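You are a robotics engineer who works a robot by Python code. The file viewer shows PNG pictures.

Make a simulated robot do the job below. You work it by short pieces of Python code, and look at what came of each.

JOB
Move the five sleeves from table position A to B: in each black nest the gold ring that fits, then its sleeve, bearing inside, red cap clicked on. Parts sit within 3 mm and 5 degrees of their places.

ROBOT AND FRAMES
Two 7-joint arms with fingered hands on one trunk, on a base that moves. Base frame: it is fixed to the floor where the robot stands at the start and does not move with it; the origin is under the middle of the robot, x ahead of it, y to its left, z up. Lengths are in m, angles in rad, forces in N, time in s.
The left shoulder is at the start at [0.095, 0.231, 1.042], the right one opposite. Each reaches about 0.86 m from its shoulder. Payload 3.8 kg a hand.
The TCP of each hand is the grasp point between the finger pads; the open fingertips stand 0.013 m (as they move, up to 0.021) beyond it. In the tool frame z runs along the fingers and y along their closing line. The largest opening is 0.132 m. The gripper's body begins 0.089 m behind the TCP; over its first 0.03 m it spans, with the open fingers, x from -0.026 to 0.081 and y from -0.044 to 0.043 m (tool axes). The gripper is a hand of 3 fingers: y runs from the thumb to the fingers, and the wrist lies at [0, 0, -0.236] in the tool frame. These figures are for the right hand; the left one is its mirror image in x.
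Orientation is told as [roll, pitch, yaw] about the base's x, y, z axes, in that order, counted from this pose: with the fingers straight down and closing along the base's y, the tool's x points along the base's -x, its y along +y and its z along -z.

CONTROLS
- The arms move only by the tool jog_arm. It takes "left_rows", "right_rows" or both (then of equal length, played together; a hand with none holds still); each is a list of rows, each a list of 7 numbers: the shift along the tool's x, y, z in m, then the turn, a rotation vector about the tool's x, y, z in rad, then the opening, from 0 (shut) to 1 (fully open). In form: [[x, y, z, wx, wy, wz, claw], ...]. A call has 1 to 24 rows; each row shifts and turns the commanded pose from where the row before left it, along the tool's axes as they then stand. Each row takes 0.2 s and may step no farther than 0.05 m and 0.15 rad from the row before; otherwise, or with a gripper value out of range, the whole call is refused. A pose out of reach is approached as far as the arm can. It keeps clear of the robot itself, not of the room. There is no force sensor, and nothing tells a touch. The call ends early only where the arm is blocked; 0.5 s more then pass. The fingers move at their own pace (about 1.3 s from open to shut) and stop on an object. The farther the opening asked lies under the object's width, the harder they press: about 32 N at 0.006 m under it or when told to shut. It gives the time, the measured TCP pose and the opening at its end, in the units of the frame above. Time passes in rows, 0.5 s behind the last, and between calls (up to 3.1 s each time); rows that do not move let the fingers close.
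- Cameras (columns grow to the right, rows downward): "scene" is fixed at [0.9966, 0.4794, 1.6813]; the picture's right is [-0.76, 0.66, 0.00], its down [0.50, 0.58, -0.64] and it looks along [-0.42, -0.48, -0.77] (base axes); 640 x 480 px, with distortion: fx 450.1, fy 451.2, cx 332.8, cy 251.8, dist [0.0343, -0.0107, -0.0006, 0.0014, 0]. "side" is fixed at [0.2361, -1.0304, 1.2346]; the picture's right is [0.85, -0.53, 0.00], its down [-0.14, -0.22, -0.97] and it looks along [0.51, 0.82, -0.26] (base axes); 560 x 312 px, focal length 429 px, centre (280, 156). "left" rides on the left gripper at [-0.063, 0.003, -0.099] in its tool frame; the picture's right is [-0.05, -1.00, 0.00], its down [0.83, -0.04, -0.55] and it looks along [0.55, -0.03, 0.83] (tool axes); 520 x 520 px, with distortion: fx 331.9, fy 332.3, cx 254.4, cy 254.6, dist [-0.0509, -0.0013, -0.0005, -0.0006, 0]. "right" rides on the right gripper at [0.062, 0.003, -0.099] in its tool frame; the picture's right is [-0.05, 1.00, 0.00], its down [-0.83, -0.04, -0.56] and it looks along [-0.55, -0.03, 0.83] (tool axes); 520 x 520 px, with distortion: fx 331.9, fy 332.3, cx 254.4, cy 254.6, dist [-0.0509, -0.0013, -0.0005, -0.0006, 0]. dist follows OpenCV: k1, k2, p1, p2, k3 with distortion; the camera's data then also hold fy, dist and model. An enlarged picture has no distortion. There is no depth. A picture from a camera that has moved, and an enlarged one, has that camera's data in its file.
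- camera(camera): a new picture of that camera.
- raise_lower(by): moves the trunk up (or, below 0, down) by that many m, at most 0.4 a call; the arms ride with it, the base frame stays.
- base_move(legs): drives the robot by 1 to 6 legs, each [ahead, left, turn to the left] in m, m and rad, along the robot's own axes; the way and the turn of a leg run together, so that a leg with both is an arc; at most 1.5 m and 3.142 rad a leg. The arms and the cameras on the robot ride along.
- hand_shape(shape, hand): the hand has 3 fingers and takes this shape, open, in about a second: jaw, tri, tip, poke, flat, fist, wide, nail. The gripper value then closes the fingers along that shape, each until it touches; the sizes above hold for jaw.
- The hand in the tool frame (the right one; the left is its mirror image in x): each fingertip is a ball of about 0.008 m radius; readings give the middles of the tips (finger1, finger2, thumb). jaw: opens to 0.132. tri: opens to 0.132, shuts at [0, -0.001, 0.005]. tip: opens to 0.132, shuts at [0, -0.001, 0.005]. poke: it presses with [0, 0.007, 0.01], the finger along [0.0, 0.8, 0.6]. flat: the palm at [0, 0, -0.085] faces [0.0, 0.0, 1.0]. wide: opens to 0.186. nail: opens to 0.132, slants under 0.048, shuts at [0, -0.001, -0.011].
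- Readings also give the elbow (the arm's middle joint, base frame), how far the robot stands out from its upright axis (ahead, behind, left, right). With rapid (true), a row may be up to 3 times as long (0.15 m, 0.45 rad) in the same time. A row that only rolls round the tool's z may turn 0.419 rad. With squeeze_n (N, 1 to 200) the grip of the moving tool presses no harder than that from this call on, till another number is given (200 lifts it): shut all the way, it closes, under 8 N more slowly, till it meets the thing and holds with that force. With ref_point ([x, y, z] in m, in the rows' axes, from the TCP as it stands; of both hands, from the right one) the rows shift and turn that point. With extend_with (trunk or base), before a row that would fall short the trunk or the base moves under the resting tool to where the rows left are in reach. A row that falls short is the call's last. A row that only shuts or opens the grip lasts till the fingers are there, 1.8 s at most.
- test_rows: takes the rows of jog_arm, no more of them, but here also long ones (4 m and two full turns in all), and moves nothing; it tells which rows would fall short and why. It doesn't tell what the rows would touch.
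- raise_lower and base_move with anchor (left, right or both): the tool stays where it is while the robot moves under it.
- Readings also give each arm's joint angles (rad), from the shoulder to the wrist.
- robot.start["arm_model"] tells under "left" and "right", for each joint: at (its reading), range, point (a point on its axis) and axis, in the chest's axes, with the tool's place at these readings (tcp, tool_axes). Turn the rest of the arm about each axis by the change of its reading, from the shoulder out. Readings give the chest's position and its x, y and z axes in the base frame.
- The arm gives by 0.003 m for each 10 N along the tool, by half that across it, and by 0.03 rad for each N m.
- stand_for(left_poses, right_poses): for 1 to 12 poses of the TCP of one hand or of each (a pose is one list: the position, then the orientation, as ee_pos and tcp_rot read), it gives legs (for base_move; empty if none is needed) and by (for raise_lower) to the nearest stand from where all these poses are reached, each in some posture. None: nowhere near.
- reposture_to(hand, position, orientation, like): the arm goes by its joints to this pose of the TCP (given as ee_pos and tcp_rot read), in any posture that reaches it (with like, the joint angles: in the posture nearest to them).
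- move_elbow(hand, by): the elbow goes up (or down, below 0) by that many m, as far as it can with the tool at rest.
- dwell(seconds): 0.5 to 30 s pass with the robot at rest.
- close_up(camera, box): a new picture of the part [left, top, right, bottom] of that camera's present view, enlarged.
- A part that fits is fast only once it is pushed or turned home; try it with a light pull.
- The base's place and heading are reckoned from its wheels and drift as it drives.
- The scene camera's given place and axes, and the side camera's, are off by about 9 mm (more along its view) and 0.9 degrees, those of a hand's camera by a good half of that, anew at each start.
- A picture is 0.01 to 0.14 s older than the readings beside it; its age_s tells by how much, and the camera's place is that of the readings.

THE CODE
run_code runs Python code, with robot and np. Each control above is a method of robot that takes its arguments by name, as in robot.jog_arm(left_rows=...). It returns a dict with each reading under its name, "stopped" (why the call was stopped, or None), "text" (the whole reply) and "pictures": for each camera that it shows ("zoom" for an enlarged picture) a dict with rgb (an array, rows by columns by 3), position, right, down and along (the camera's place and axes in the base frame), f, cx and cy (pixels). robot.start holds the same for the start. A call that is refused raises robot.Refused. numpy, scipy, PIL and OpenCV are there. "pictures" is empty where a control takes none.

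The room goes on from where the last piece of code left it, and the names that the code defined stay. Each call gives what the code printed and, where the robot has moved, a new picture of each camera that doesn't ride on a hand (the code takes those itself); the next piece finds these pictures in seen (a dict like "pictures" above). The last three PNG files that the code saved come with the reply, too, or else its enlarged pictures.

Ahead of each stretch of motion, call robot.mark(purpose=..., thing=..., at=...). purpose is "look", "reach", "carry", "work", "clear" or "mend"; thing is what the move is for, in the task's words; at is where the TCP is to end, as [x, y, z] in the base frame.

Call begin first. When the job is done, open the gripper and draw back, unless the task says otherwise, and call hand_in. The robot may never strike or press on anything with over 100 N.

Request:
begin()

```text
The code runs in /workdir/runs/start0.
time: 0.0
left_ee_pos: [0.48, 0.2867, 1.1052]
left_tcp_rot: [0.0, 0.0, 0.0]
left_grip_width: 0.1318
left_shape: jaw
left_fingertips: [[-0.0119, 0.0742, 0.0048], [0.0119, 0.0737, 0.0049], [0.0001, -0.0749, 0.0044]]
left_joint angles: [2.7, 1.421, -1.511, 1.527, -1.066, 2.011, -0.799]
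left_elbow: [0.2718, 0.4493, 1.1997]
right_ee_pos: [0.2937, -0.0794, 1.1046]
right_tcp_rot: [-0.001, 0.0, 0.0]
right_grip_width: 0.132
right_shape: jaw
right_fingertips: [[0.012, 0.0743, 0.0052], [-0.0118, 0.0742, 0.0052], [0.0001, -0.0749, 0.0038]]
right_joint angles: [2.492, 0.937, -0.777, 1.976, -0.777, 2.011, -2.796]
right_elbow: [0.3635, -0.3315, 1.1948]
trunk travel left (down, up): [-0.325, 0.157]
robot x, y, heading: [0.0015, -0.0004, -0.002]
stands out: [0.566, 0.283, 0.522, 0.403]
chest position: [0.0517, -0.0002, 1.0241]
chest axes: [[0.8578, 0.0, -0.5141], [0.0, 1.0, 0.0], [0.5141, 0.0, 0.8578]]
at 0 s; pictures: scene, side
```

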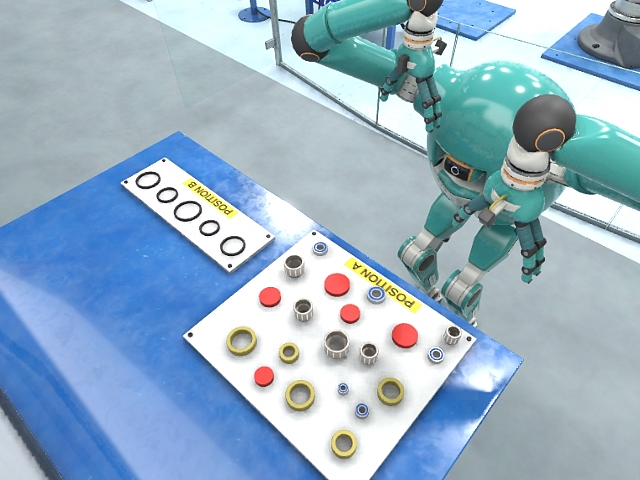

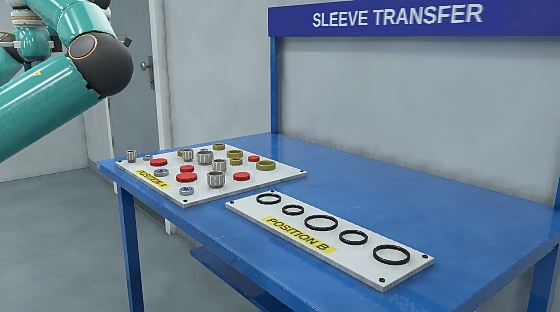

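```python
import pprint
print(robot.start.keys())
pprint.pprint(robot.start['arm_model'])
for k,v in robot.start['pictures'].items():
    print(k,{a:b for a,b in v.items() if a!='rgb'})
from PIL import Image
z1=robot.close_up(camera='scene',box=[180,220,480,480])
z2=robot.close_up(camera='scene',box=[115,150,280,280])
print(z1['text'])
for z in (z1,z2):
    print({a:(b if a!='rgb' else b.shape) for a,b in z['pictures']['zoom'].items()})
```

```text
dict_keys(['stopped', 'text', 'time', 'left_ee_pos', 'left_tcp_rot', 'left_grip_width', 'left_shape', 'left_fingertips', 'left_joint angles', 'left_elbow', 'right_ee_pos', 'right_tcp_rot', 'right_grip_width', 'right_shape', 'right_fingertips', 'right_joint angles', 'right_elbow', 'trunk travel left (down, up)', 'robot x, y, heading', 'stands out', 'chest position', 'chest axes', 'pictures', 'arm_model'])
{'left': {'at': [2.7002, 1.4207, -1.5118, 1.52751, -1.06692, 2.00992, -0.79971],
          'axis': [[0.0, -0.9553, -0.2955],
                   [-0.9042, -0.1262, 0.4081],
                   [-0.1859, -0.7439, -0.6419],
                   [0.9253, 0.0873, -0.3691],
                   [-0.3383, 0.6298, -0.6992],
                   [0.5969, 0.7181, 0.3579],
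                   [-0.5146, 0.0004, 0.8574]],
          'point': [[0.02, 0.1739, 0.0],
                    [0.0287, 0.2314, 0.0371],
                    [0.0467, 0.3034, 0.0992],
                    [0.0984, 0.4517, 0.2639],
                    [0.1357, 0.4145, 0.3486],
                    [0.2042, 0.2871, 0.4901],
                    [0.2325, 0.2871, 0.443]],
          'range': [[-1.15192, 2.96706],
                    [-0.40143, 2.56563],
                    [-2.56563, 2.56563],
                    [0.03491, 2.51327],
                    [-2.86234, 2.86234],
                    [-2.00713, 2.00713],
                    [-3.00197, 3.00197]],
          'slides': [False, False, False, False, False, False, False],
          'tcp': [0.3258, 0.287, 0.2875],
          'tool_axes': [[-0.8574, -0.0013, -0.5146],
                        [-0.0009, 1.0, -0.001],
                        [0.5146, -0.0004, -0.8574]]},
 'right': {'at': [2.49303,
                  0.93777,
                  -0.77754,
                  1.97554,
                  -0.77685,
                  2.00992,
                  -2.79619],
           'axis': [[0.0, -0.9553, 0.2955],
                    [0.7969, -0.1785, -0.5771],
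                    [0.4853, -0.3797, 0.7876],
                    [-0.8154, -0.5217, 0.251],
                    [-0.4812, 0.8518, 0.2071],
                    [-0.8071, -0.3383, -0.4839],
                    [0.5143, -0.0002, -0.8576]],
           'point': [[0.02, -0.1739, 0.0],
                     [0.0323, -0.2321, 0.035],
                     [0.0793, -0.2688, 0.1112],
                     [0.1795, -0.3319, 0.3056],
                     [0.1431, -0.2522, 0.3533],
                     [0.0458, -0.0798, 0.3952],
                     [0.074, -0.0798, 0.348]],
           'range': [[-1.15192, 2.96706],
                     [-0.40143, 2.56563],
                     [-2.56563, 2.56563],
                     [0.03491, 2.51327],
                     [-2.86234, 2.86234],
                     [-2.00713, 2.00713],
                     [-3.00197, 3.00197]],
           'slides': [False, False, False, False, False, False, False],
           'tcp': [0.1673, -0.0799, 0.1925],
           'tool_axes': [[-0.8576, 0.0002, -0.5143],
                         [0.0003, 1.0, 0.0],
                         [0.5143, -0.0002, -0.8576]]}}
scene {'position': array([0.9966, 0.4794, 1.6813]), 'right': array([-0.7553,  0.6554,  0.    ]), 'down': array([ 0.5047,  0.5816, -0.638 ]), 'along': array([-0.4181, -0.4818, -0.7701]), 'f': 450.1, 'cx': 332.8, 'cy': 251.8, 'fy': 451.2, 'dist': array([ 0.0343, -0.0107, -0.0006,  0.0014,  0.    ]), 'model': 'radial', 'age_s': 0.095}
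right {'position': array([ 0.2309, -0.0758,  1.2011]), 'right': array([0.0535, 0.9985, 0.0015]), 'down': array([ 0.8305, -0.0453,  0.5551]), 'along': array([ 0.5544, -0.0284, -0.8318]), 'f': 331.9, 'cx': 254.4, 'cy': 254.6, 'fy': 332.3, 'dist': array([-0.0509, -0.0013, -0.0005, -0.0006,  0.    ]), 'model': 'radial', 'age_s': 0.034}
left {'position': array([0.5394, 0.2902, 1.2033]), 'right': array([ 5.250e-02, -9.986e-01, -2.000e-04]), 'down': array([-0.8305, -0.0438,  0.5553]), 'along': array([-0.5545, -0.029 , -0.8316]), 'f': 331.9, 'cx': 254.4, 'cy': 254.6, 'fy': 332.3, 'dist': array([-0.0509, -0.0013, -0.0005, -0.0006,  0.    ]), 'model': 'radial', 'age_s': 0.047}
side {'position': array([ 0.2361, -1.0304,  1.2346]), 'right': array([ 0.8466, -0.5323,  0.    ]), 'down': array([-0.137 , -0.2178, -0.9663]), 'along': array([ 0.5144,  0.8181, -0.2573]), 'f': 428.6, 'cx': 280.0, 'cy': 156.0, 'age_s': 0.054}
1.86 times; it has an f, cx and cy of its own
{'position': array([0.9966, 0.4794, 1.6813]), 'right': array([-0.7553,  0.6554,  0.    ]), 'down': array([ 0.5047,  0.5816, -0.638 ]), 'along': array([-0.4181, -0.4818, -0.7701]), 'f': 838.5, 'cx': 325.4, 'cy': 58.9, 'age_s': 0.095, 'rgb': (480, 640, 3)}
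{'position': array([0.9966, 0.4794, 1.6813]), 'right': array([-0.7553,  0.6554,  0.    ]), 'down': array([ 0.5047,  0.5816, -0.638 ]), 'along': array([-0.4181, -0.4818, -0.7701]), 'f': 1669.8, 'cx': 819.5, 'cy': 375.7, 'age_s': 0.095, 'rgb': (480, 640, 3)}
at 0 s; pictures: 002_zoom.png, 003_zoom.png
```

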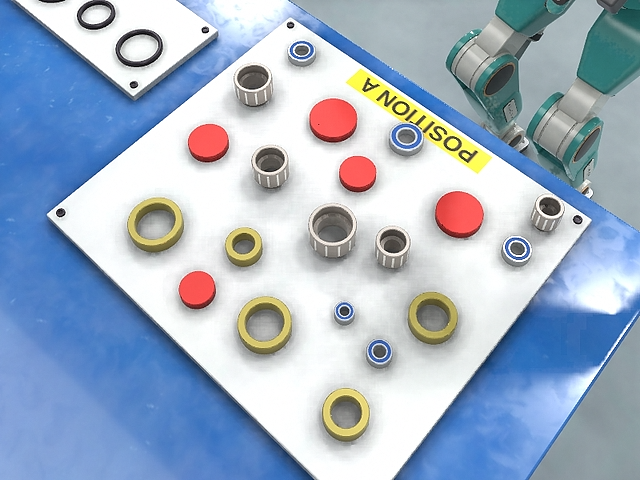

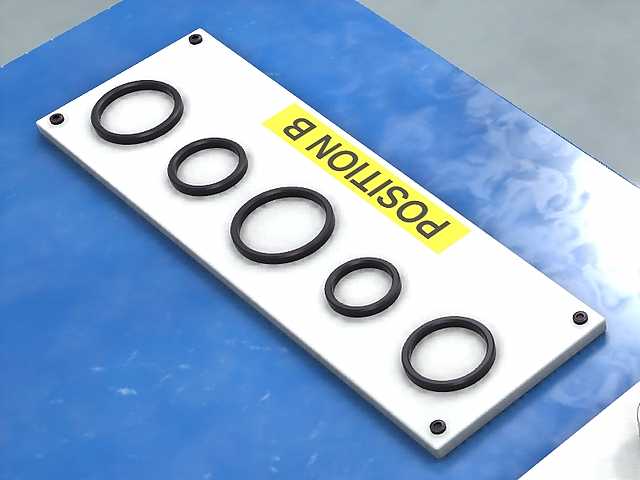

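```python
import os
print(os.getcwd(), os.listdir('.'))
P0=robot.start['pictures']
Image.fromarray(P0['left']['rgb']).save('l0.png')
Image.fromarray(P0['right']['rgb']).save('r0.png')
z3=robot.close_up(camera='side',box=[110,130,320,220])
Image.fromarray(z3['pictures']['zoom']['rgb']).save('s0.png')
```

```text
/workdir/runs/start0 ['now.json', '.link', '.new', '.mark', '.shown', 'printed.txt', 'pics']
at 0 s; pictures: l0.png, r0.png, s0.png
```

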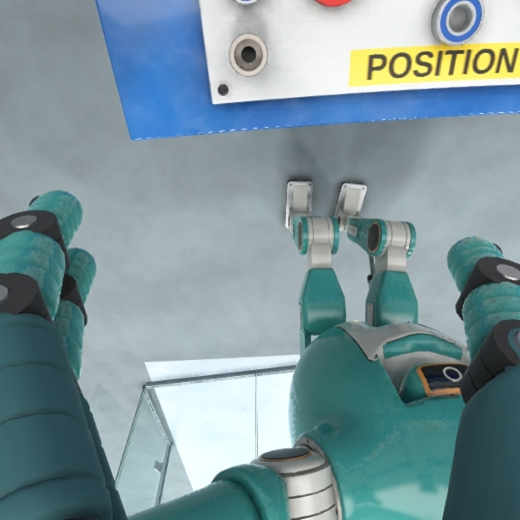

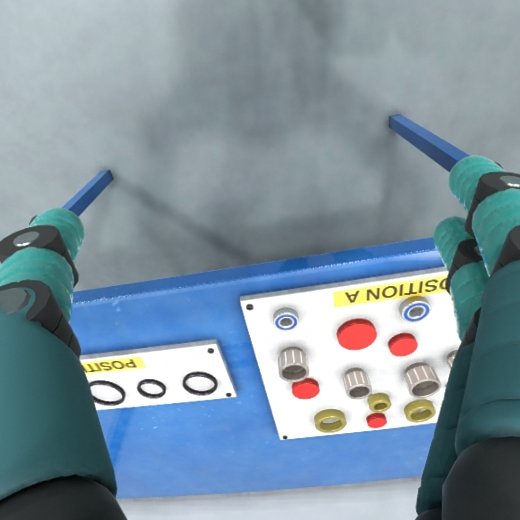

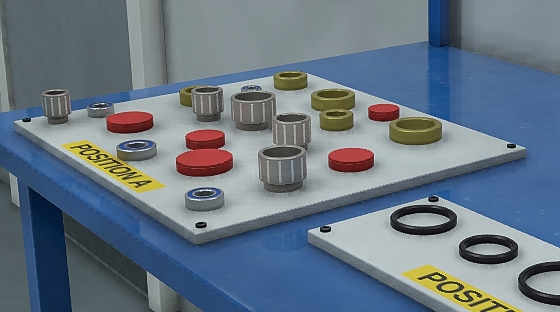

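```python
def zoom(cam,box,name=None):
    z=robot.close_up(camera=cam,box=box)['pictures']['zoom']
    if name: Image.fromarray(z['rgb']).save(name)
    return z
a=zoom('side',[165,145,258,197],'a.png')
b=zoom('side',[115,140,208,192],'b.png')
c=zoom('scene',[280,290,387,370],'c.png')
```

```text
at 0 s; pictures: a.png, b.png, c.png
```

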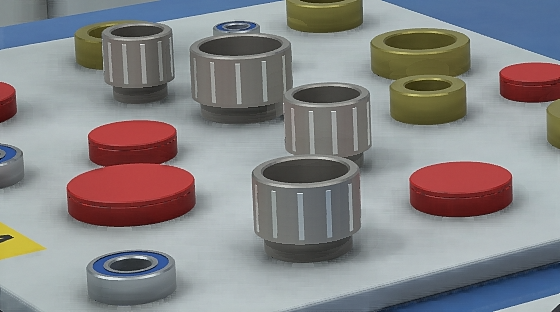

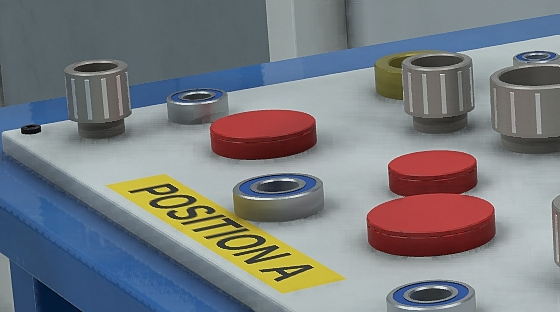

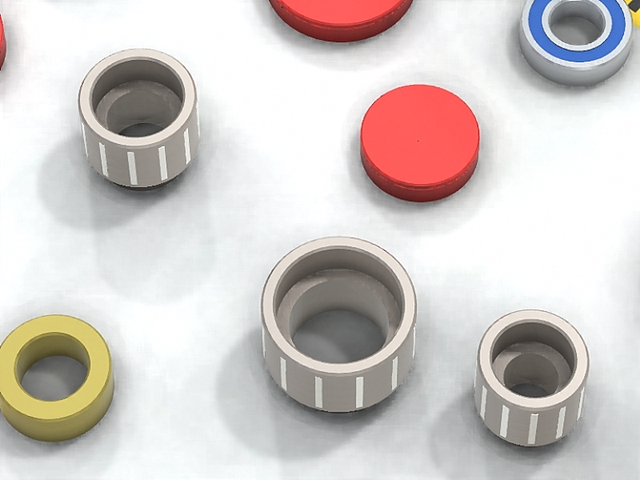

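```python
import cv2, pickle
from scipy.optimize import least_squares
from scipy.spatial.transform import Rotation as Rot
from scipy import ndimage as ndi
np.set_printoptions(precision=4,suppress=True,linewidth=160)
def camR(c):
    R=np.array([c['right'],c['down'],c['along']],float)
    u,s,vt=np.linalg.svd(R); return u@vt
def proj(c,X):
    X=np.atleast_2d(X); Y=(X-c['position'])@camR(c).T
    x=Y[:,0]/Y[:,2]; y=Y[:,1]/Y[:,2]
    if 'dist' in c:
        k1,k2,p1,p2,k3=c['dist']; r2=x*x+y*y; d=1+k1*r2+k2*r2*r2+k3*r2**3
        x,y=x*d+2*p1*x*y+p2*(r2+2*x*x), y*d+p1*(r2+2*y*y)+2*p2*x*y
    return np.c_[c['f']*x+c['cx'], c.get('fy',c['f'])*y+c['cy']]
def ray(c,uv):
    uv=np.atleast_2d(np.array(uv,float))
    x=(uv[:,0]-c['cx'])/c['f']; y=(uv[:,1]-c['cy'])/c.get('fy',c['f'])
    if 'dist' in c:
        p=cv2.undistortPoints(np.c_[x,y].reshape(-1,1,2),np.eye(3),np.array(c['dist'])).reshape(-1,2); x,y=p[:,0],p[:,1]
    d=np.c_[x,y,np.ones_like(x)]@camR(c)
    return d/np.linalg.norm(d,axis=1)[:,None]
def onz(c,uv,z):
    d=ray(c,uv); t=(z-c['position'][2])/d[:,2]
    return c['position']+d*t[:,None]
def tri(obs):
    A=np.zeros((3,3)); b=np.zeros(3)
    for c,uv in obs:
        d=ray(c,uv)[0]; M=np.eye(3)-np.outer(d,d); A+=M; b+=M@c['position']
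    X=np.linalg.solve(A,b)
    return X,[np.linalg.norm(np.cross(X-c['position'],ray(c,uv)[0])) for c,uv in obs]
S,D,L,Rr=P0['scene'],P0['side'],P0['left'],P0['right']
print(tri([(S,(314,234)),(D,(185.5,202.5)),(Rr,(249.5,307))]))
print(tri([(S,(190,334.5)),(D,(302,171)),(Rr,(285,437))]))
print(tri([(S,(469,338)),(D,(120,163)),(L,(223,90))]))
print(tri([(S,(268,237)),(D,(232,203)),(Rr,(210.5,350.5))]))
print(tri([(S,(230,266)),(D,(273,191)),(Rr,(228,395))]))
print(tri([(S,(164,160)),(D,(382,280))]))
print(tri([(S,(126,182)),(D,(425,256))]))
```

```text
(array([ 0.5505, -0.1017,  0.863 ]), [np.float64(0.0028772033830677586), np.float64(0.005019724970897445), np.float64(0.006832052693277737)])
(array([ 0.918 , -0.0537,  0.8639]), [np.float64(0.0037934246092330335), np.float64(0.010699602954505137), np.float64(0.012449565997516858)])
(array([0.4968, 0.319 , 0.8705]), [np.float64(0.0022004782232950904), np.float64(0.0006493593610877457), np.float64(0.002227761848047016)])
(array([ 0.6406, -0.1676,  0.8628]), [np.float64(0.0027232797821689866), np.float64(0.006391995671774718), np.float64(0.008201024813143283)])
(array([ 0.7605, -0.1524,  0.8638]), [np.float64(0.0023927591895813094), np.float64(0.008863126102158688), np.float64(0.00948411341753473)])
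(array([ 0.6959, -0.5985,  0.8658]), [np.float64(0.0037677223658629383), np.float64(0.0037677223658630723)])
(array([ 0.8166, -0.5823,  0.8658]), [np.float64(0.004558864051823729), np.float64(0.004558864051823612)])
at 0 s; pictures: none, as the robot has not moved
```

```python
def rectify(c,x0,x1,y0,y1,z,res):
    # picture: up = +x, left = +y
    xs=np.arange(x1,x0,-res); ys=np.arange(y1,y0,-res)
    XX,YY=np.meshgrid(xs,ys,indexing='ij')
    uv=proj(c,np.c_[XX.ravel(),YY.ravel(),np.full(XX.size,z)]).astype(np.float32)
    return cv2.remap(c['rgb'],uv[:,0].reshape(XX.shape),uv[:,1].reshape(XX.shape),cv2.INTER_LINEAR)
px={'b_a':(320,247),'b_b':(376,293),'b_c':(436,354),'b_d':(343,388),'b_e':(362,410),
's_a':(294,262),'s_b':(303,306),'s_c':(337,340),'s_d':(369,349),'s_e':(454,332),
'c_a':(337,283),'c_b':(270,296),'c_c':(350,312),'c_d':(405,334),'c_e':(263,375),
'r_a':(241,339),'r_b':(289,351),'r_c':(300,393),'r_d':(391,390),'r_e':(344,442),
'n_1':(232,245),'n_2':(209,227),'n_3':(187,210),'n_4':(167,194),'n_5':(148,180)}
ZS={}
for k,(u,v) in px.items():
    z={'b':.872,'s':.895,'c':.873,'r':.875,'n':.867}[k[0]]
    print(k,onz(S,(u,v),z)[0])
    v0=min(max(v-40,0),400)
    ZS[k]=zoom('scene',[u-53,v0,u+54,v0+80])
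def crop(c,X,h=130):
    u,v=proj(c,X)[0]; im=np.pad(c['rgb'],((h,h),(h,h),(0,0)))
    u=int(u)+h; v=int(v)+h
    return im[v-h:v+h,u-h:u+h]
pos0={k:onz(S,px[k],{'b':.872,'s':.895,'c':.873,'r':.875,'n':.867}[k[0]])[0] for k in px}
ks=list(px)
rows=[np.hstack([crop(ZS[k],pos0[k]-[0,0,0.005],120) for k in ks[i*5:i*5+5]]) for i in range(5)]
Image.fromarray(np.vstack(rows)).save('a.png')
Image.fromarray(rectify(S,0.42,1.0,-0.68,0.42,0.865,0.001)).save('b.png')
```

```text
b_a [ 0.5704 -0.0578  0.872 ]
b_b [0.5623 0.1219 0.872 ]
b_c [0.5746 0.3015 0.872 ]
b_d [0.7585 0.2338 0.872 ]
b_e [0.7598 0.2867 0.872 ]
s_a [ 0.6542 -0.047   0.895 ]
s_b [0.711  0.0565 0.895 ]
s_c [0.7096 0.1611 0.895 ]
s_d [0.6758 0.2158 0.895 ]
s_e [0.5236 0.2985 0.895 ]
c_a [0.6092 0.047  0.873 ]
c_b [ 0.7409 -0.0219  0.873 ]
c_c [0.6378 0.1209 0.873 ]
c_d [0.5887 0.232  0.873 ]
c_e [0.8564 0.1156 0.873 ]
r_a [0.8459 0.0252 0.875 ]
r_b [0.7894 0.1092 0.875 ]
r_c [0.8256 0.1899 0.875 ]
r_d [0.6947 0.2956 0.875 ]
r_e [0.8218 0.307  0.875 ]
n_1 [ 0.7218 -0.2029  0.867 ]
n_2 [ 0.7326 -0.289   0.867 ]
n_3 [ 0.744  -0.3763  0.867 ]
n_4 [ 0.754  -0.4624  0.867 ]
n_5 [ 0.7663 -0.5449  0.867 ]
at 0 s; pictures: a.png, b.png
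```

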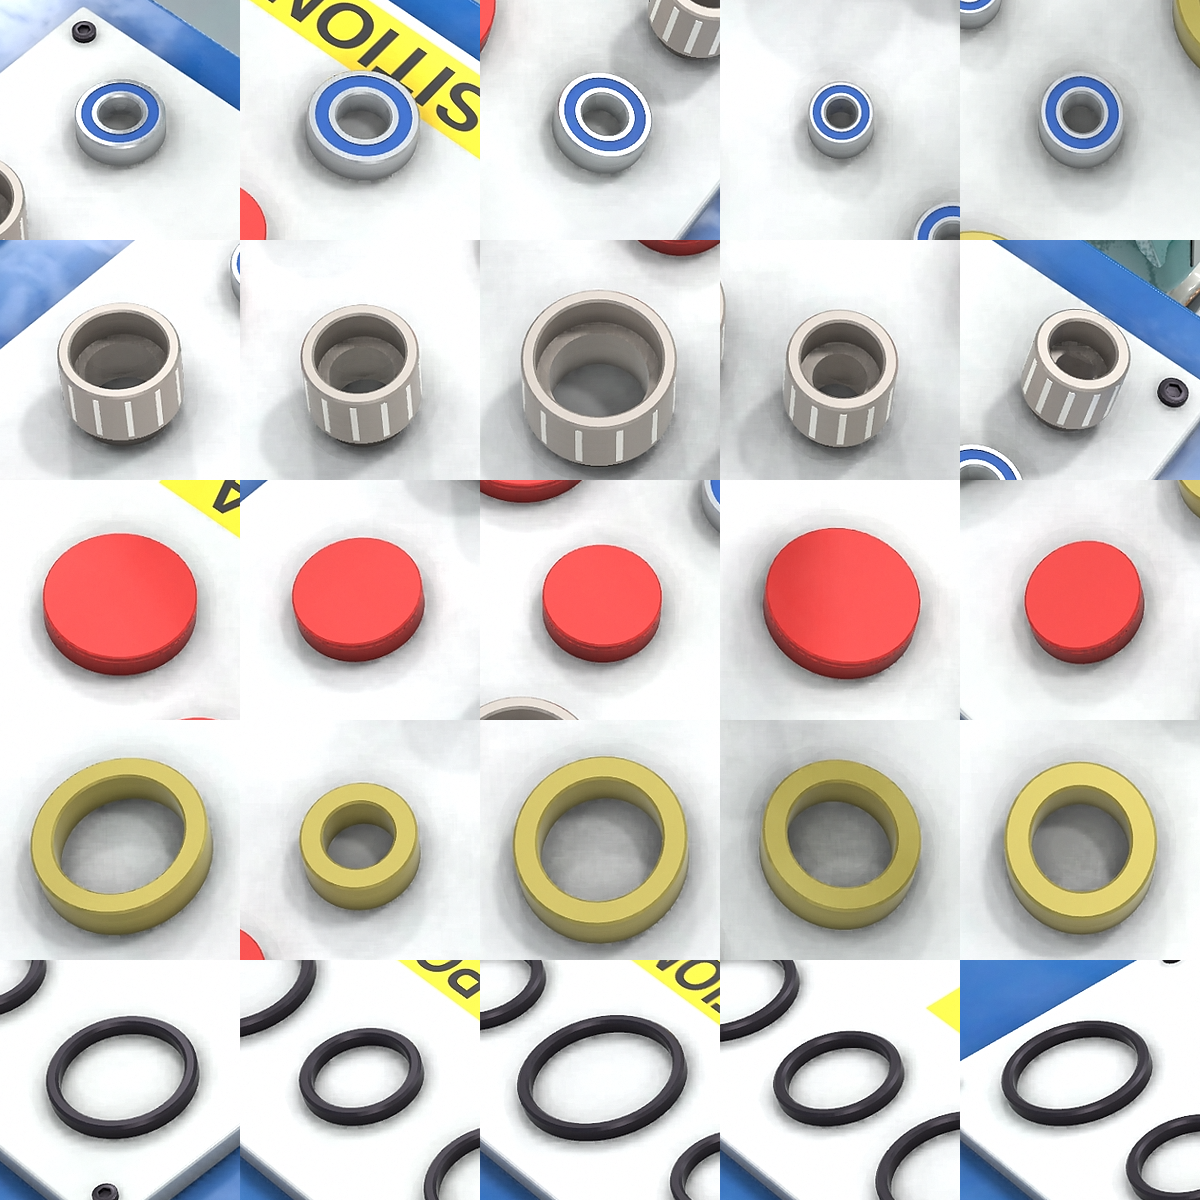

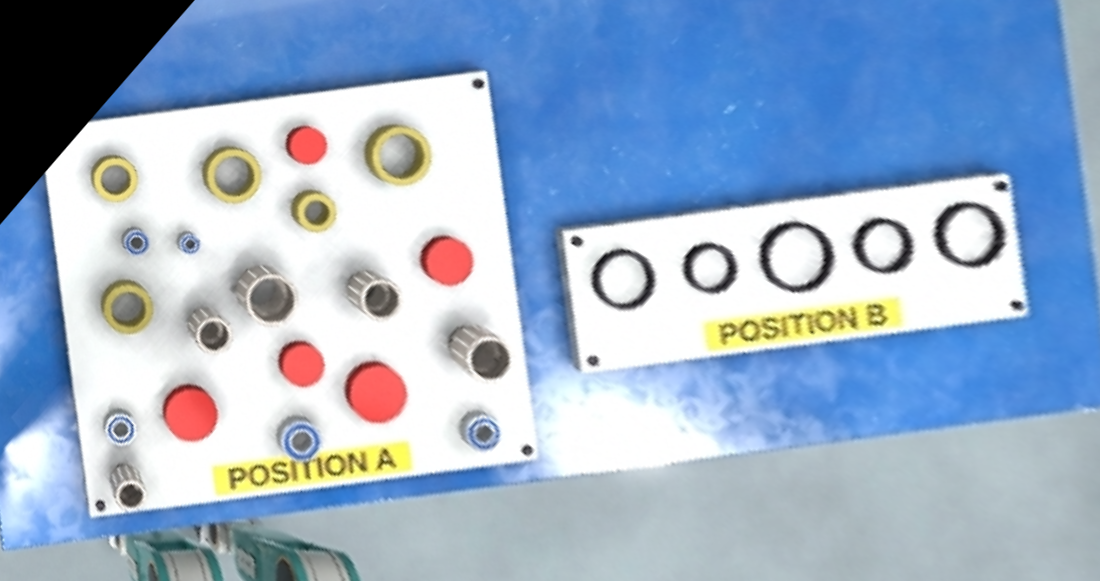

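```python
def sample(img,uv):
    return np.stack([ndi.map_coordinates(img[...,i],[uv[...,1],uv[...,0]],order=1,mode='nearest') for i in range(img.shape[2])],-1)
def fimg(c,s=0.8):
    if '_f' not in c: c['_f']=cv2.GaussianBlur(c['rgb'].astype(np.float32),(0,0),s)
    return c['_f']
def circ(C,r,th,ax=None):
    if ax is None: return np.array(C)+r*np.c_[np.cos(th),np.sin(th),0*th]
    return np.array(C)+r*(np.outer(np.cos(th),ax[0])+np.outer(np.sin(th),ax[1]))
def edges(c,C,r,w,th=None,mode=None,thr=4,ax=None):
    # returns edge pixel positions near the projected circle
    if th is None: th=np.linspace(0,2*np.pi,120,endpoint=False)
    p=proj(c,circ(C,r,th,ax)); t=proj(c,circ(C,r,th+1e-3,ax))-p; t/=np.linalg.norm(t,axis=1)[:,None]
    n=np.c_[t[:,1],-t[:,0]]; o=proj(c,circ(C,r*1.01,th,ax))-p; n*=np.sign((n*o).sum(1))[:,None]
    s=np.arange(-w,w+.01,.25)
    q=p[:,None]+n[:,None]*s[None,:,None]
    im=fimg(c)
    v=sum(sample(im,q+t[:,None]*k) for k in(-1,0,1))/3
    g=np.gradient(v,axis=1)*4
    if mode is None: m=np.linalg.norm(g,axis=2)
    else: m=g@np.array(mode,float)
    i=m.argmax(1); H,W=im.shape[:2]
    ok=(i>0)&(i<len(s)-1)&(m.max(1)>thr)&(p[:,0]>3)&(p[:,0]<W-4)&(p[:,1]>3)&(p[:,1]<H-4)
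    return (p+n*s[i][:,None])[ok]
def fit2(P,r=None,c0=None,sc=2e-4):
    c0=P[:,:2].mean(0) if c0 is None else np.array(c0[:2])
    if r is None:
        f=lambda x:np.linalg.norm(P[:,:2]-x[:2],axis=1)-x[2]
        o=least_squares(f,np.r_[c0,np.linalg.norm(P[:,:2]-c0,axis=1).mean()],loss='cauchy',f_scale=sc); return o.x,np.median(abs(o.fun))
    f=lambda x:np.linalg.norm(P[:,:2]-x[:2],axis=1)-r
    o=least_squares(f,c0,loss='cauchy',f_scale=sc); return np.r_[o.x,r],np.median(abs(o.fun))
def fitc(c,C,r,ws=(8,4,2),mode=None,fixr=False,th=None,thr=4):
    C=np.array(C,float)
    for w in ws:
        e=edges(c,C,r,w,th,mode,thr); x,res=fit2(onz(c,e,C[2]),r if fixr else None,C)
        C[:2]=x[:2]; r=x[2]
    return C,r,res,e
def draw(im,c,C,r,col=(0,255,0),ax=None,k=1,off=(0,0),n=60):
    for p in proj(c,circ(C,r,np.linspace(0,2*np.pi,n,endpoint=False),ax)):
        cv2.circle(im,(int(round((p[0]-off[0]+.5)*k-.5)),int(round((p[1]-off[1]+.5)*k-.5))),0 if k==1 else 1,col,-1)
# hand-picked from the tile sheet: left,right extreme and top,bottom of the top face (sheet px)
sheet={'b_a':(76,165,80,148),'b_b':(308,419,71,163),'b_c':(552,652,72,156),'b_d':(808,873,81,139),'b_e':(1039,1124,72,148),
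's_a':(57,182,303,402),'s_b':(303,419,305,404),'s_c':(522,676,290,425),'s_d':(785,898,310,408),'s_e':(1035,1131,308,389),
'c_a':(43,197,533,657),'c_b':(292,422,537,644),'c_c':(543,662,544,644),'c_d':(766,920,528,660),'c_e':(1025,1142,541,647),
'r_a':(31,210,757,910),'r_b':(300,418,783,884),'r_c':(513,688,757,917),'r_d':(763,921,759,901),'r_e':(1006,1157,762,905),
'n_1':(47,199,1016,1128),'n_2':(299,423,1028,1116),'n_3':(517,689,1015,1131),'n_4':(773,904,1031,1116),'n_5':(1002,1151,1021,1117)}
ZP=0.860
H0={'b':.011,'s':.036,'c':.012,'r':.016,'n':.007}
G={}
for i,k in enumerate(ks):
    l,r_,t,b=sheet[k]; u,v=proj(ZS[k],pos0[k]-[0,0,0.005])[0]
    o=np.array([int(u)-120-(i%5)*240,int(v)-120-(i//5)*240])
    uv=np.array([(l+r_)/2,(t+b)/2])+o
    C=onz(ZS[k],uv,ZP+H0[k[0]])[0]
    dep=(C-S['position'])@camR(S)[2]
    r=(r_-l)/2/ZS[k]['f']*dep
    rr=np.linspace(.9,1.02,7)*r
    pp=proj(ZS[k],circ(C,r,np.linspace(0,6.28,100))); r*= (r_-l)/np.ptp(pp[:,0])
    C,r,res,e=fitc(ZS[k],C,r,ws=(2.5,2))
    G[k]=dict(C=C,r=r)
    print(k,C,'D %.1f res %.2f'%(2000*r,res*1000),len(e))
```

```text
b_a [ 0.5698 -0.0582  0.871 ] D 35.2 res 0.13 84
b_b [0.5619 0.1224 0.871 ] D 39.7 res 0.10 118
b_c [0.5749 0.3011 0.871 ] D 31.9 res 0.16 70
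b_d [0.7575 0.2326 0.871 ] D 18.7 res 0.09 84
b_e [0.759  0.2858 0.871 ] D 24.6 res 0.03 103
s_a [ 0.6545 -0.0474  0.896 ] D 46.1 res 0.06 86
s_b [0.7111 0.0566 0.896 ] D 39.9 res 0.09 98
s_c [0.7113 0.1617 0.896 ] D 49.8 res 0.10 119
s_d [0.6775 0.2177 0.896 ] D 35.9 res 0.02 66
s_e [0.5229 0.2976 0.896 ] D 30.0 res 0.13 108
c_a [0.6092 0.0469 0.872 ] D 56.7 res 0.10 101
c_b [ 0.7403 -0.0244  0.872 ] D 46.0 res 0.11 116
c_c [0.6371 0.1207 0.872 ] D 41.1 res 0.09 112
c_d [0.5884 0.232  0.872 ] D 51.9 res 0.04 85
c_e [0.8555 0.116  0.872 ] D 36.8 res 0.03 76
r_a [0.8463 0.0261 0.876 ] D 58.7 res 0.06 89
r_b [0.7902 0.1092 0.876 ] D 37.8 res 0.10 118
r_c [0.8263 0.1908 0.876 ] D 52.8 res 0.11 115
r_d [0.6946 0.2952 0.876 ] D 47.9 res 0.10 119
r_e [0.8225 0.3076 0.876 ] D 42.9 res 0.10 120
n_1 [ 0.7206 -0.2023  0.867 ] D 59.4 res 0.08 110
n_2 [ 0.7319 -0.2889  0.867 ] D 49.4 res 0.09 108
n_3 [ 0.7429 -0.3752  0.867 ] D 69.8 res 0.10 72
n_4 [ 0.7543 -0.4619  0.867 ] D 54.4 res 0.10 110
n_5 [ 0.7655 -0.5483  0.867 ] D 64.3 res 0.11 111
at 0 s; pictures: none, as the robot has not moved
```

```python
def zoomat(cam,c,X,half=None):
    u,v=proj(c,X)[0]; H,W=c['rgb'].shape[:2]
    w=W/6 if half is None else 2*half; h=w*H/W
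    l=int(np.clip(round(u-w/2),0,W-np.ceil(w))); t=int(np.clip(round(v-h/2),0,H-np.ceil(h)))
    return zoom(cam,[l,t,l+int(np.ceil(w)),t+int(np.ceil(h))])
ZD={k:zoomat('side',D,G[k]['C']) for k in ks}
ZR={k:zoomat('right',Rr,G[k]['C']) for k in ['b_a','b_b','s_a','s_b','s_c','c_a','c_b','c_c','c_e','r_a','r_b','r_c','n_1','n_2','n_3']}
ZL={k:zoomat('left',L,G[k]['C']) for k in ['s_e','b_b']}
up=lambda im,k:cv2.resize(im,None,fx=k,fy=k,interpolation=cv2.INTER_CUBIC)
Image.fromarray(np.vstack([np.hstack([ZL['s_e']['rgb'],ZL['b_b']['rgb']]),np.hstack([ZR['n_1']['rgb'],ZR['s_a']['rgb']])])).save('a.png')
Image.fromarray(np.vstack([up(ZD['n_5']['rgb'],2),up(ZD['s_a']['rgb'],2)])).save('b.png')
Image.fromarray(np.vstack([np.hstack([up(crop(ZS[k],G[k]['C'],110),2.5) for k in kk]) for kk in (['s_c','r_c'],['n_1','c_d'])])).save('c.png')
```

```text
at 0 s; pictures: a.png, b.png, c.png
```

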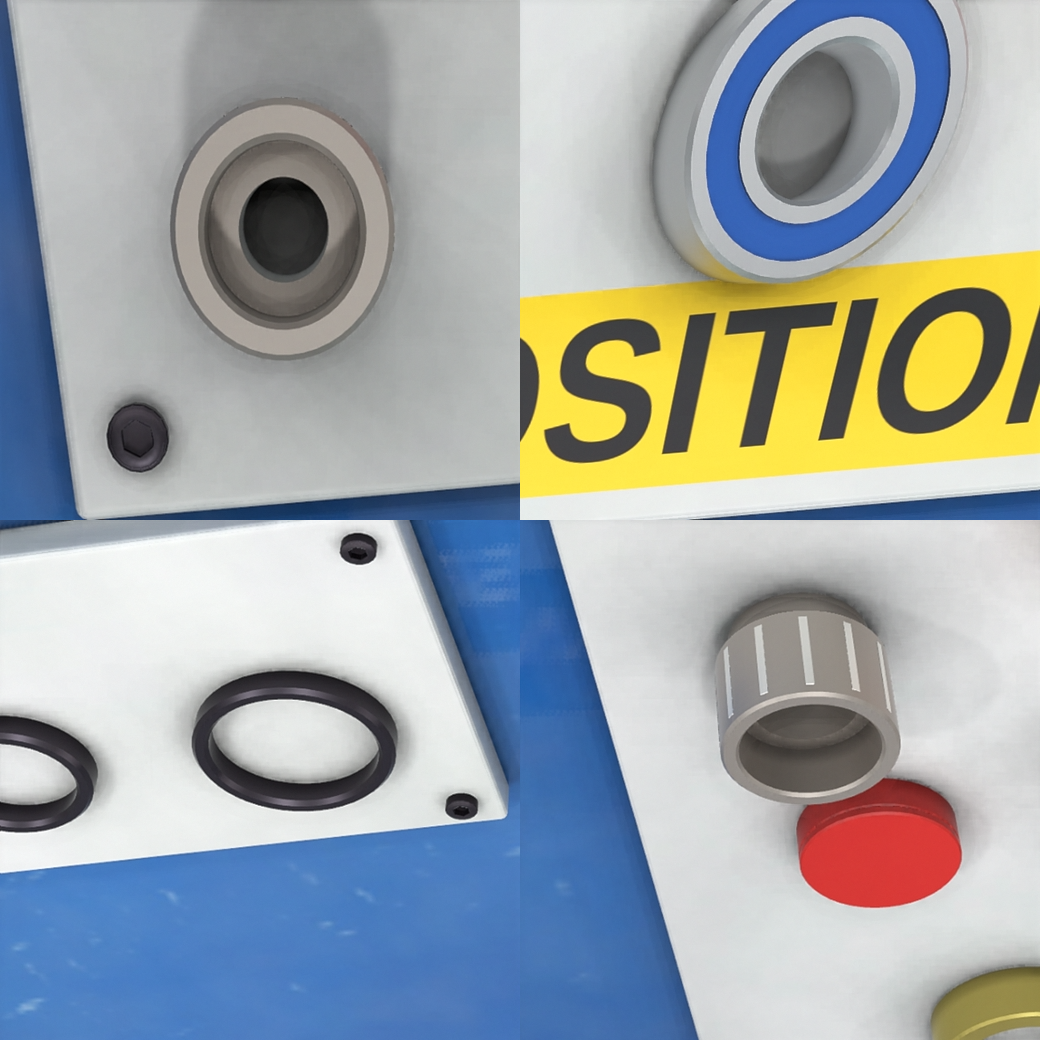

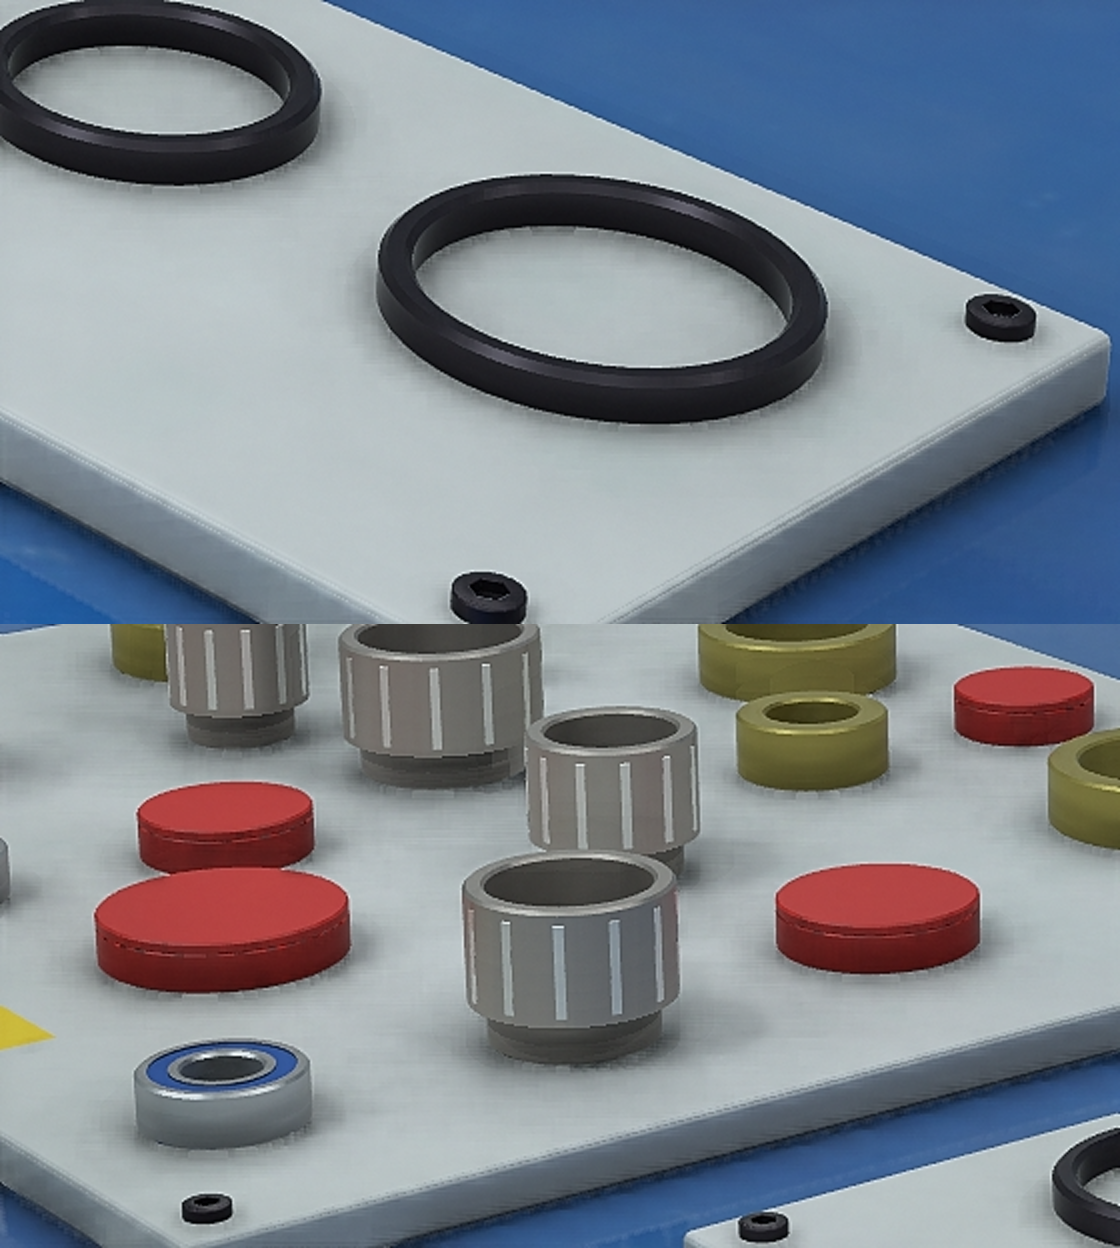

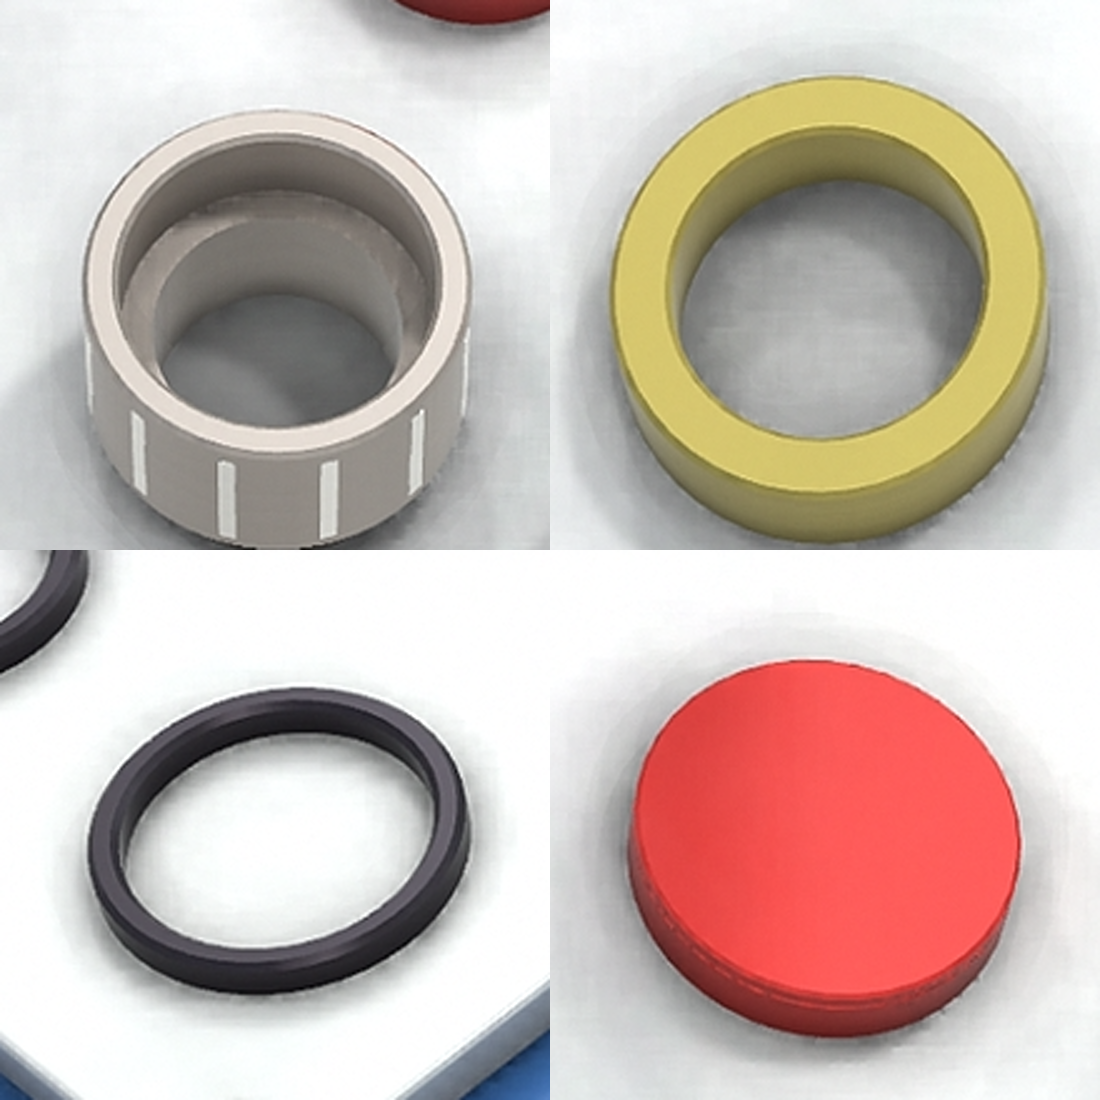

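```python
SETS=[('n_1','r_d','s_b','b_c','c_b'),('n_2','r_b','s_e','b_d','c_e'),('n_3','r_a','s_c','b_b','c_a'),('n_4','r_e','s_d','b_e','c_c'),('n_5','r_c','s_a','b_a','c_d')]
def poses(keys,yaw,z=0.88): return [[float(G[k]['C'][0]),float(G[k]['C'][1]),z,0,0,yaw] for k in keys]
ext=['r_e','r_c','c_e','r_a','s_e','b_a','b_c','n_1','n_5']
for yaw in (0,0.8,-0.8,1.57,-1.57):
    for h in ('right','left'):
        r=robot.stand_for(**{h+'_poses':poses(ext,yaw)})
        print(h,yaw,r['text'].replace('\n',' | '))
Image.fromarray(zoom('scene',[360,100,560,340])['rgb']).save('a.png')
Image.fromarray(zoom('side',[0,100,380,312])['rgb']).save('b.png')
```

```text
right 0 legs: None | by: None
left 0 legs: None | by: None
right 0.8 legs: [[0.3, -0.15, 0.0], [0.0, 0.0, 1.047]] | by: -0.2
left 0.8 legs: None | by: None
right -0.8 legs: [[0.3, -0.15, 0.0], [0.0, 0.0, 1.047]] | by: -0.2
left -0.8 legs: None | by: None
right 1.57 legs: None | by: None
left 1.57 legs: None | by: None
right -1.57 legs: [[0.3, -0.15, 0.0], [0.0, 0.0, 1.047]] | by: -0.2
left -1.57 legs: None | by: None
at 0 s; pictures: scene, side, a.png, b.png
```

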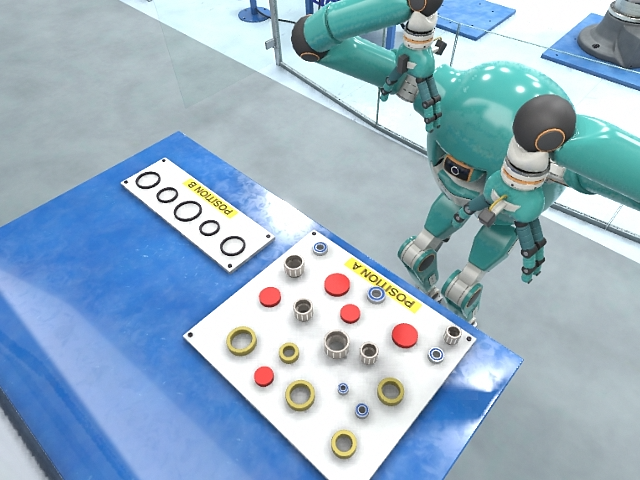

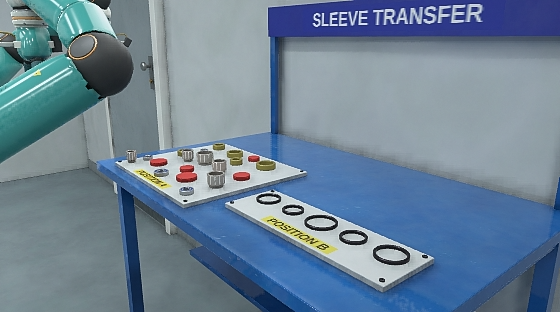

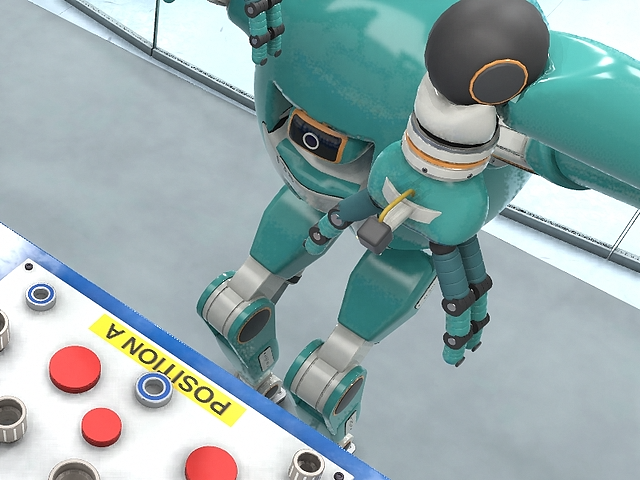

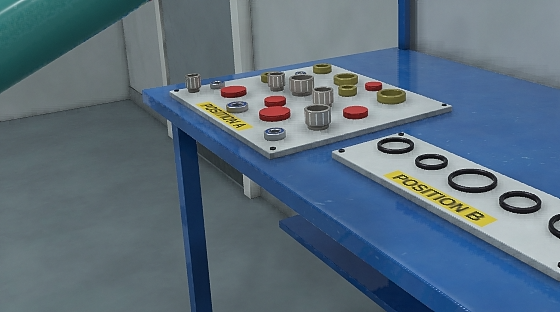

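```python
print('chest cam',tri([(S,(455.5,171)),(L,(451,374))]))
print('knee',tri([(S,(455,285)),(L,(320,235))]),tri([(S,(416,252)),(L,(392,238))]))
print('table edge',onz(S,[(180,131),(522,360)],0.848),onz(L,[(132,139),(515,113)],0.848))
AM=robot.start['arm_model']['right']
aq0=np.array(AM['at']); aax=np.array(AM['axis']); aax/=np.linalg.norm(aax,axis=1)[:,None]; apt=np.array(AM['point']); alim=np.array(AM['range'])
def fk(q):
    R=np.eye(3); t=np.zeros(3); pts=[]; axs=[]
    for i in range(7):
        pts.append(R@apt[i]+t); axs.append(R@aax[i])
        Ri=Rot.from_rotvec(aax[i]*(q[i]-aq0[i])).as_matrix()
        t=t+R@(apt[i]-Ri@apt[i]); R=R@Ri
    return R@np.array(AM['tcp'])+t, R@np.array(AM['tool_axes']).T, np.array(pts), np.array(axs)
R0=np.diag([-1.,1,-1])
def rpy2R(r): return Rot.from_euler('xyz',r).as_matrix()@R0
cp=np.array(robot.start['chest position']); cA=np.array(robot.start['chest axes']).T
p,R,pts,_=fk(aq0); print(cp+cA@p, cA@R, cp+pts@cA.T)
def ik(p,R,q0,elb=None):
    pc=cA.T@(p-cp); Rc=cA.T@R
    def f(q):
        a,b,pts,_=fk(q)
        return np.r_[(a-pc)*10,Rot.from_matrix(b@Rc.T).as_rotvec()*2,0.003*(q-q0)]
    o=least_squares(f,np.clip(q0,alim[:,0]+.02,alim[:,1]-.02),bounds=(alim[:,0]+.01,alim[:,1]-.01),max_nfev=60)
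    return o.x,np.linalg.norm(o.fun[:3])/10,np.linalg.norm(o.fun[3:6])/2
for tgt in [(0.3,-0.23),(0.35,-0.1),(0.5,-0.23),(0.66,-0.23),(0.55,0.1),(0.45,-0.65),(0.3,-0.75)]:
    q,e,er=ik(np.r_[tgt,0.87],rpy2R([0,0,0]),aq0); print(tgt,q,round(e,4),round(er,3),(cp+cA@fk(q)[2][3]))
```

```text
chest cam (array([0.2009, 0.024 , 0.9482]), [np.float64(0.00046853277943428927), np.float64(0.00046853277943432195)])
knee (array([0.1033, 0.0862, 0.4378]), [np.float64(0.005860945373013878), np.float64(0.005860945373013832)]) (array([ 0.1253, -0.0849,  0.4772]), [np.float64(0.0005905076185692573), np.float64(0.0005905076185690964)])
table edge [[ 0.584  -0.7119  0.848 ]
 [ 0.4428  0.4158  0.848 ]] [[0.442  0.4145 0.848 ]
 [0.4931 0.0164 0.848 ]]
[ 0.2942 -0.0801  1.1032] [[-1.0001  0.0003  0.0003]
 [ 0.0002  1.     -0.0002]
 [-0.0003 -0.0002 -1.0001]] [[ 0.0689 -0.1741  1.0138]
 [ 0.0974 -0.2323  1.0375]
 [ 0.1769 -0.269   1.0787]
 [ 0.3628 -0.3321  1.194 ]
 [ 0.3561 -0.2524  1.2536]
 [ 0.2942 -0.08    1.3396]
 [ 0.2941 -0.08    1.2846]]
(0.3, -0.23) [ 1.4902  1.255  -0.4082  2.5033 -1.1534  1.9971 -2.992 ] 0.0177 0.117 [ 0.3093 -0.4792  0.9915]
(0.35, -0.1) [ 1.9718  1.047  -1.0024  2.3455 -1.3348  1.7221 -2.9417] 0.0 0.0 [ 0.3801 -0.393   1.0546]
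(0.5, -0.23) [ 2.9571  1.1632 -2.491   2.2982 -1.6536  0.8938 -2.992 ] 0.0421 0.421 [ 0.288  -0.3906  1.2475]
(0.66, -0.23) [ 2.8131  0.9854 -2.5556  1.9015 -1.7825  0.6368 -2.992 ] 0.0495 0.613 [ 0.332  -0.3439  1.2315]
(0.55, 0.1) [ 2.2839  0.506  -1.3841  1.4919 -1.5699  1.4932 -2.992 ] 0.032 0.309 [ 0.4153 -0.2056  1.0956]
(0.45, -0.65) [-0.4497  2.5556 -0.5488  0.8691 -2.8523 -1.3266 -2.5305] 0.0096 0.073 [ 0.2723 -0.4426  1.164 ]
(0.3, -0.75) [-0.1449  2.4214 -1.0079  1.0571 -2.8523 -1.202  -2.8617] 0.0 0.0 [ 0.2123 -0.4757  1.1872]
at 0 s; pictures: none, as the robot has not moved
```

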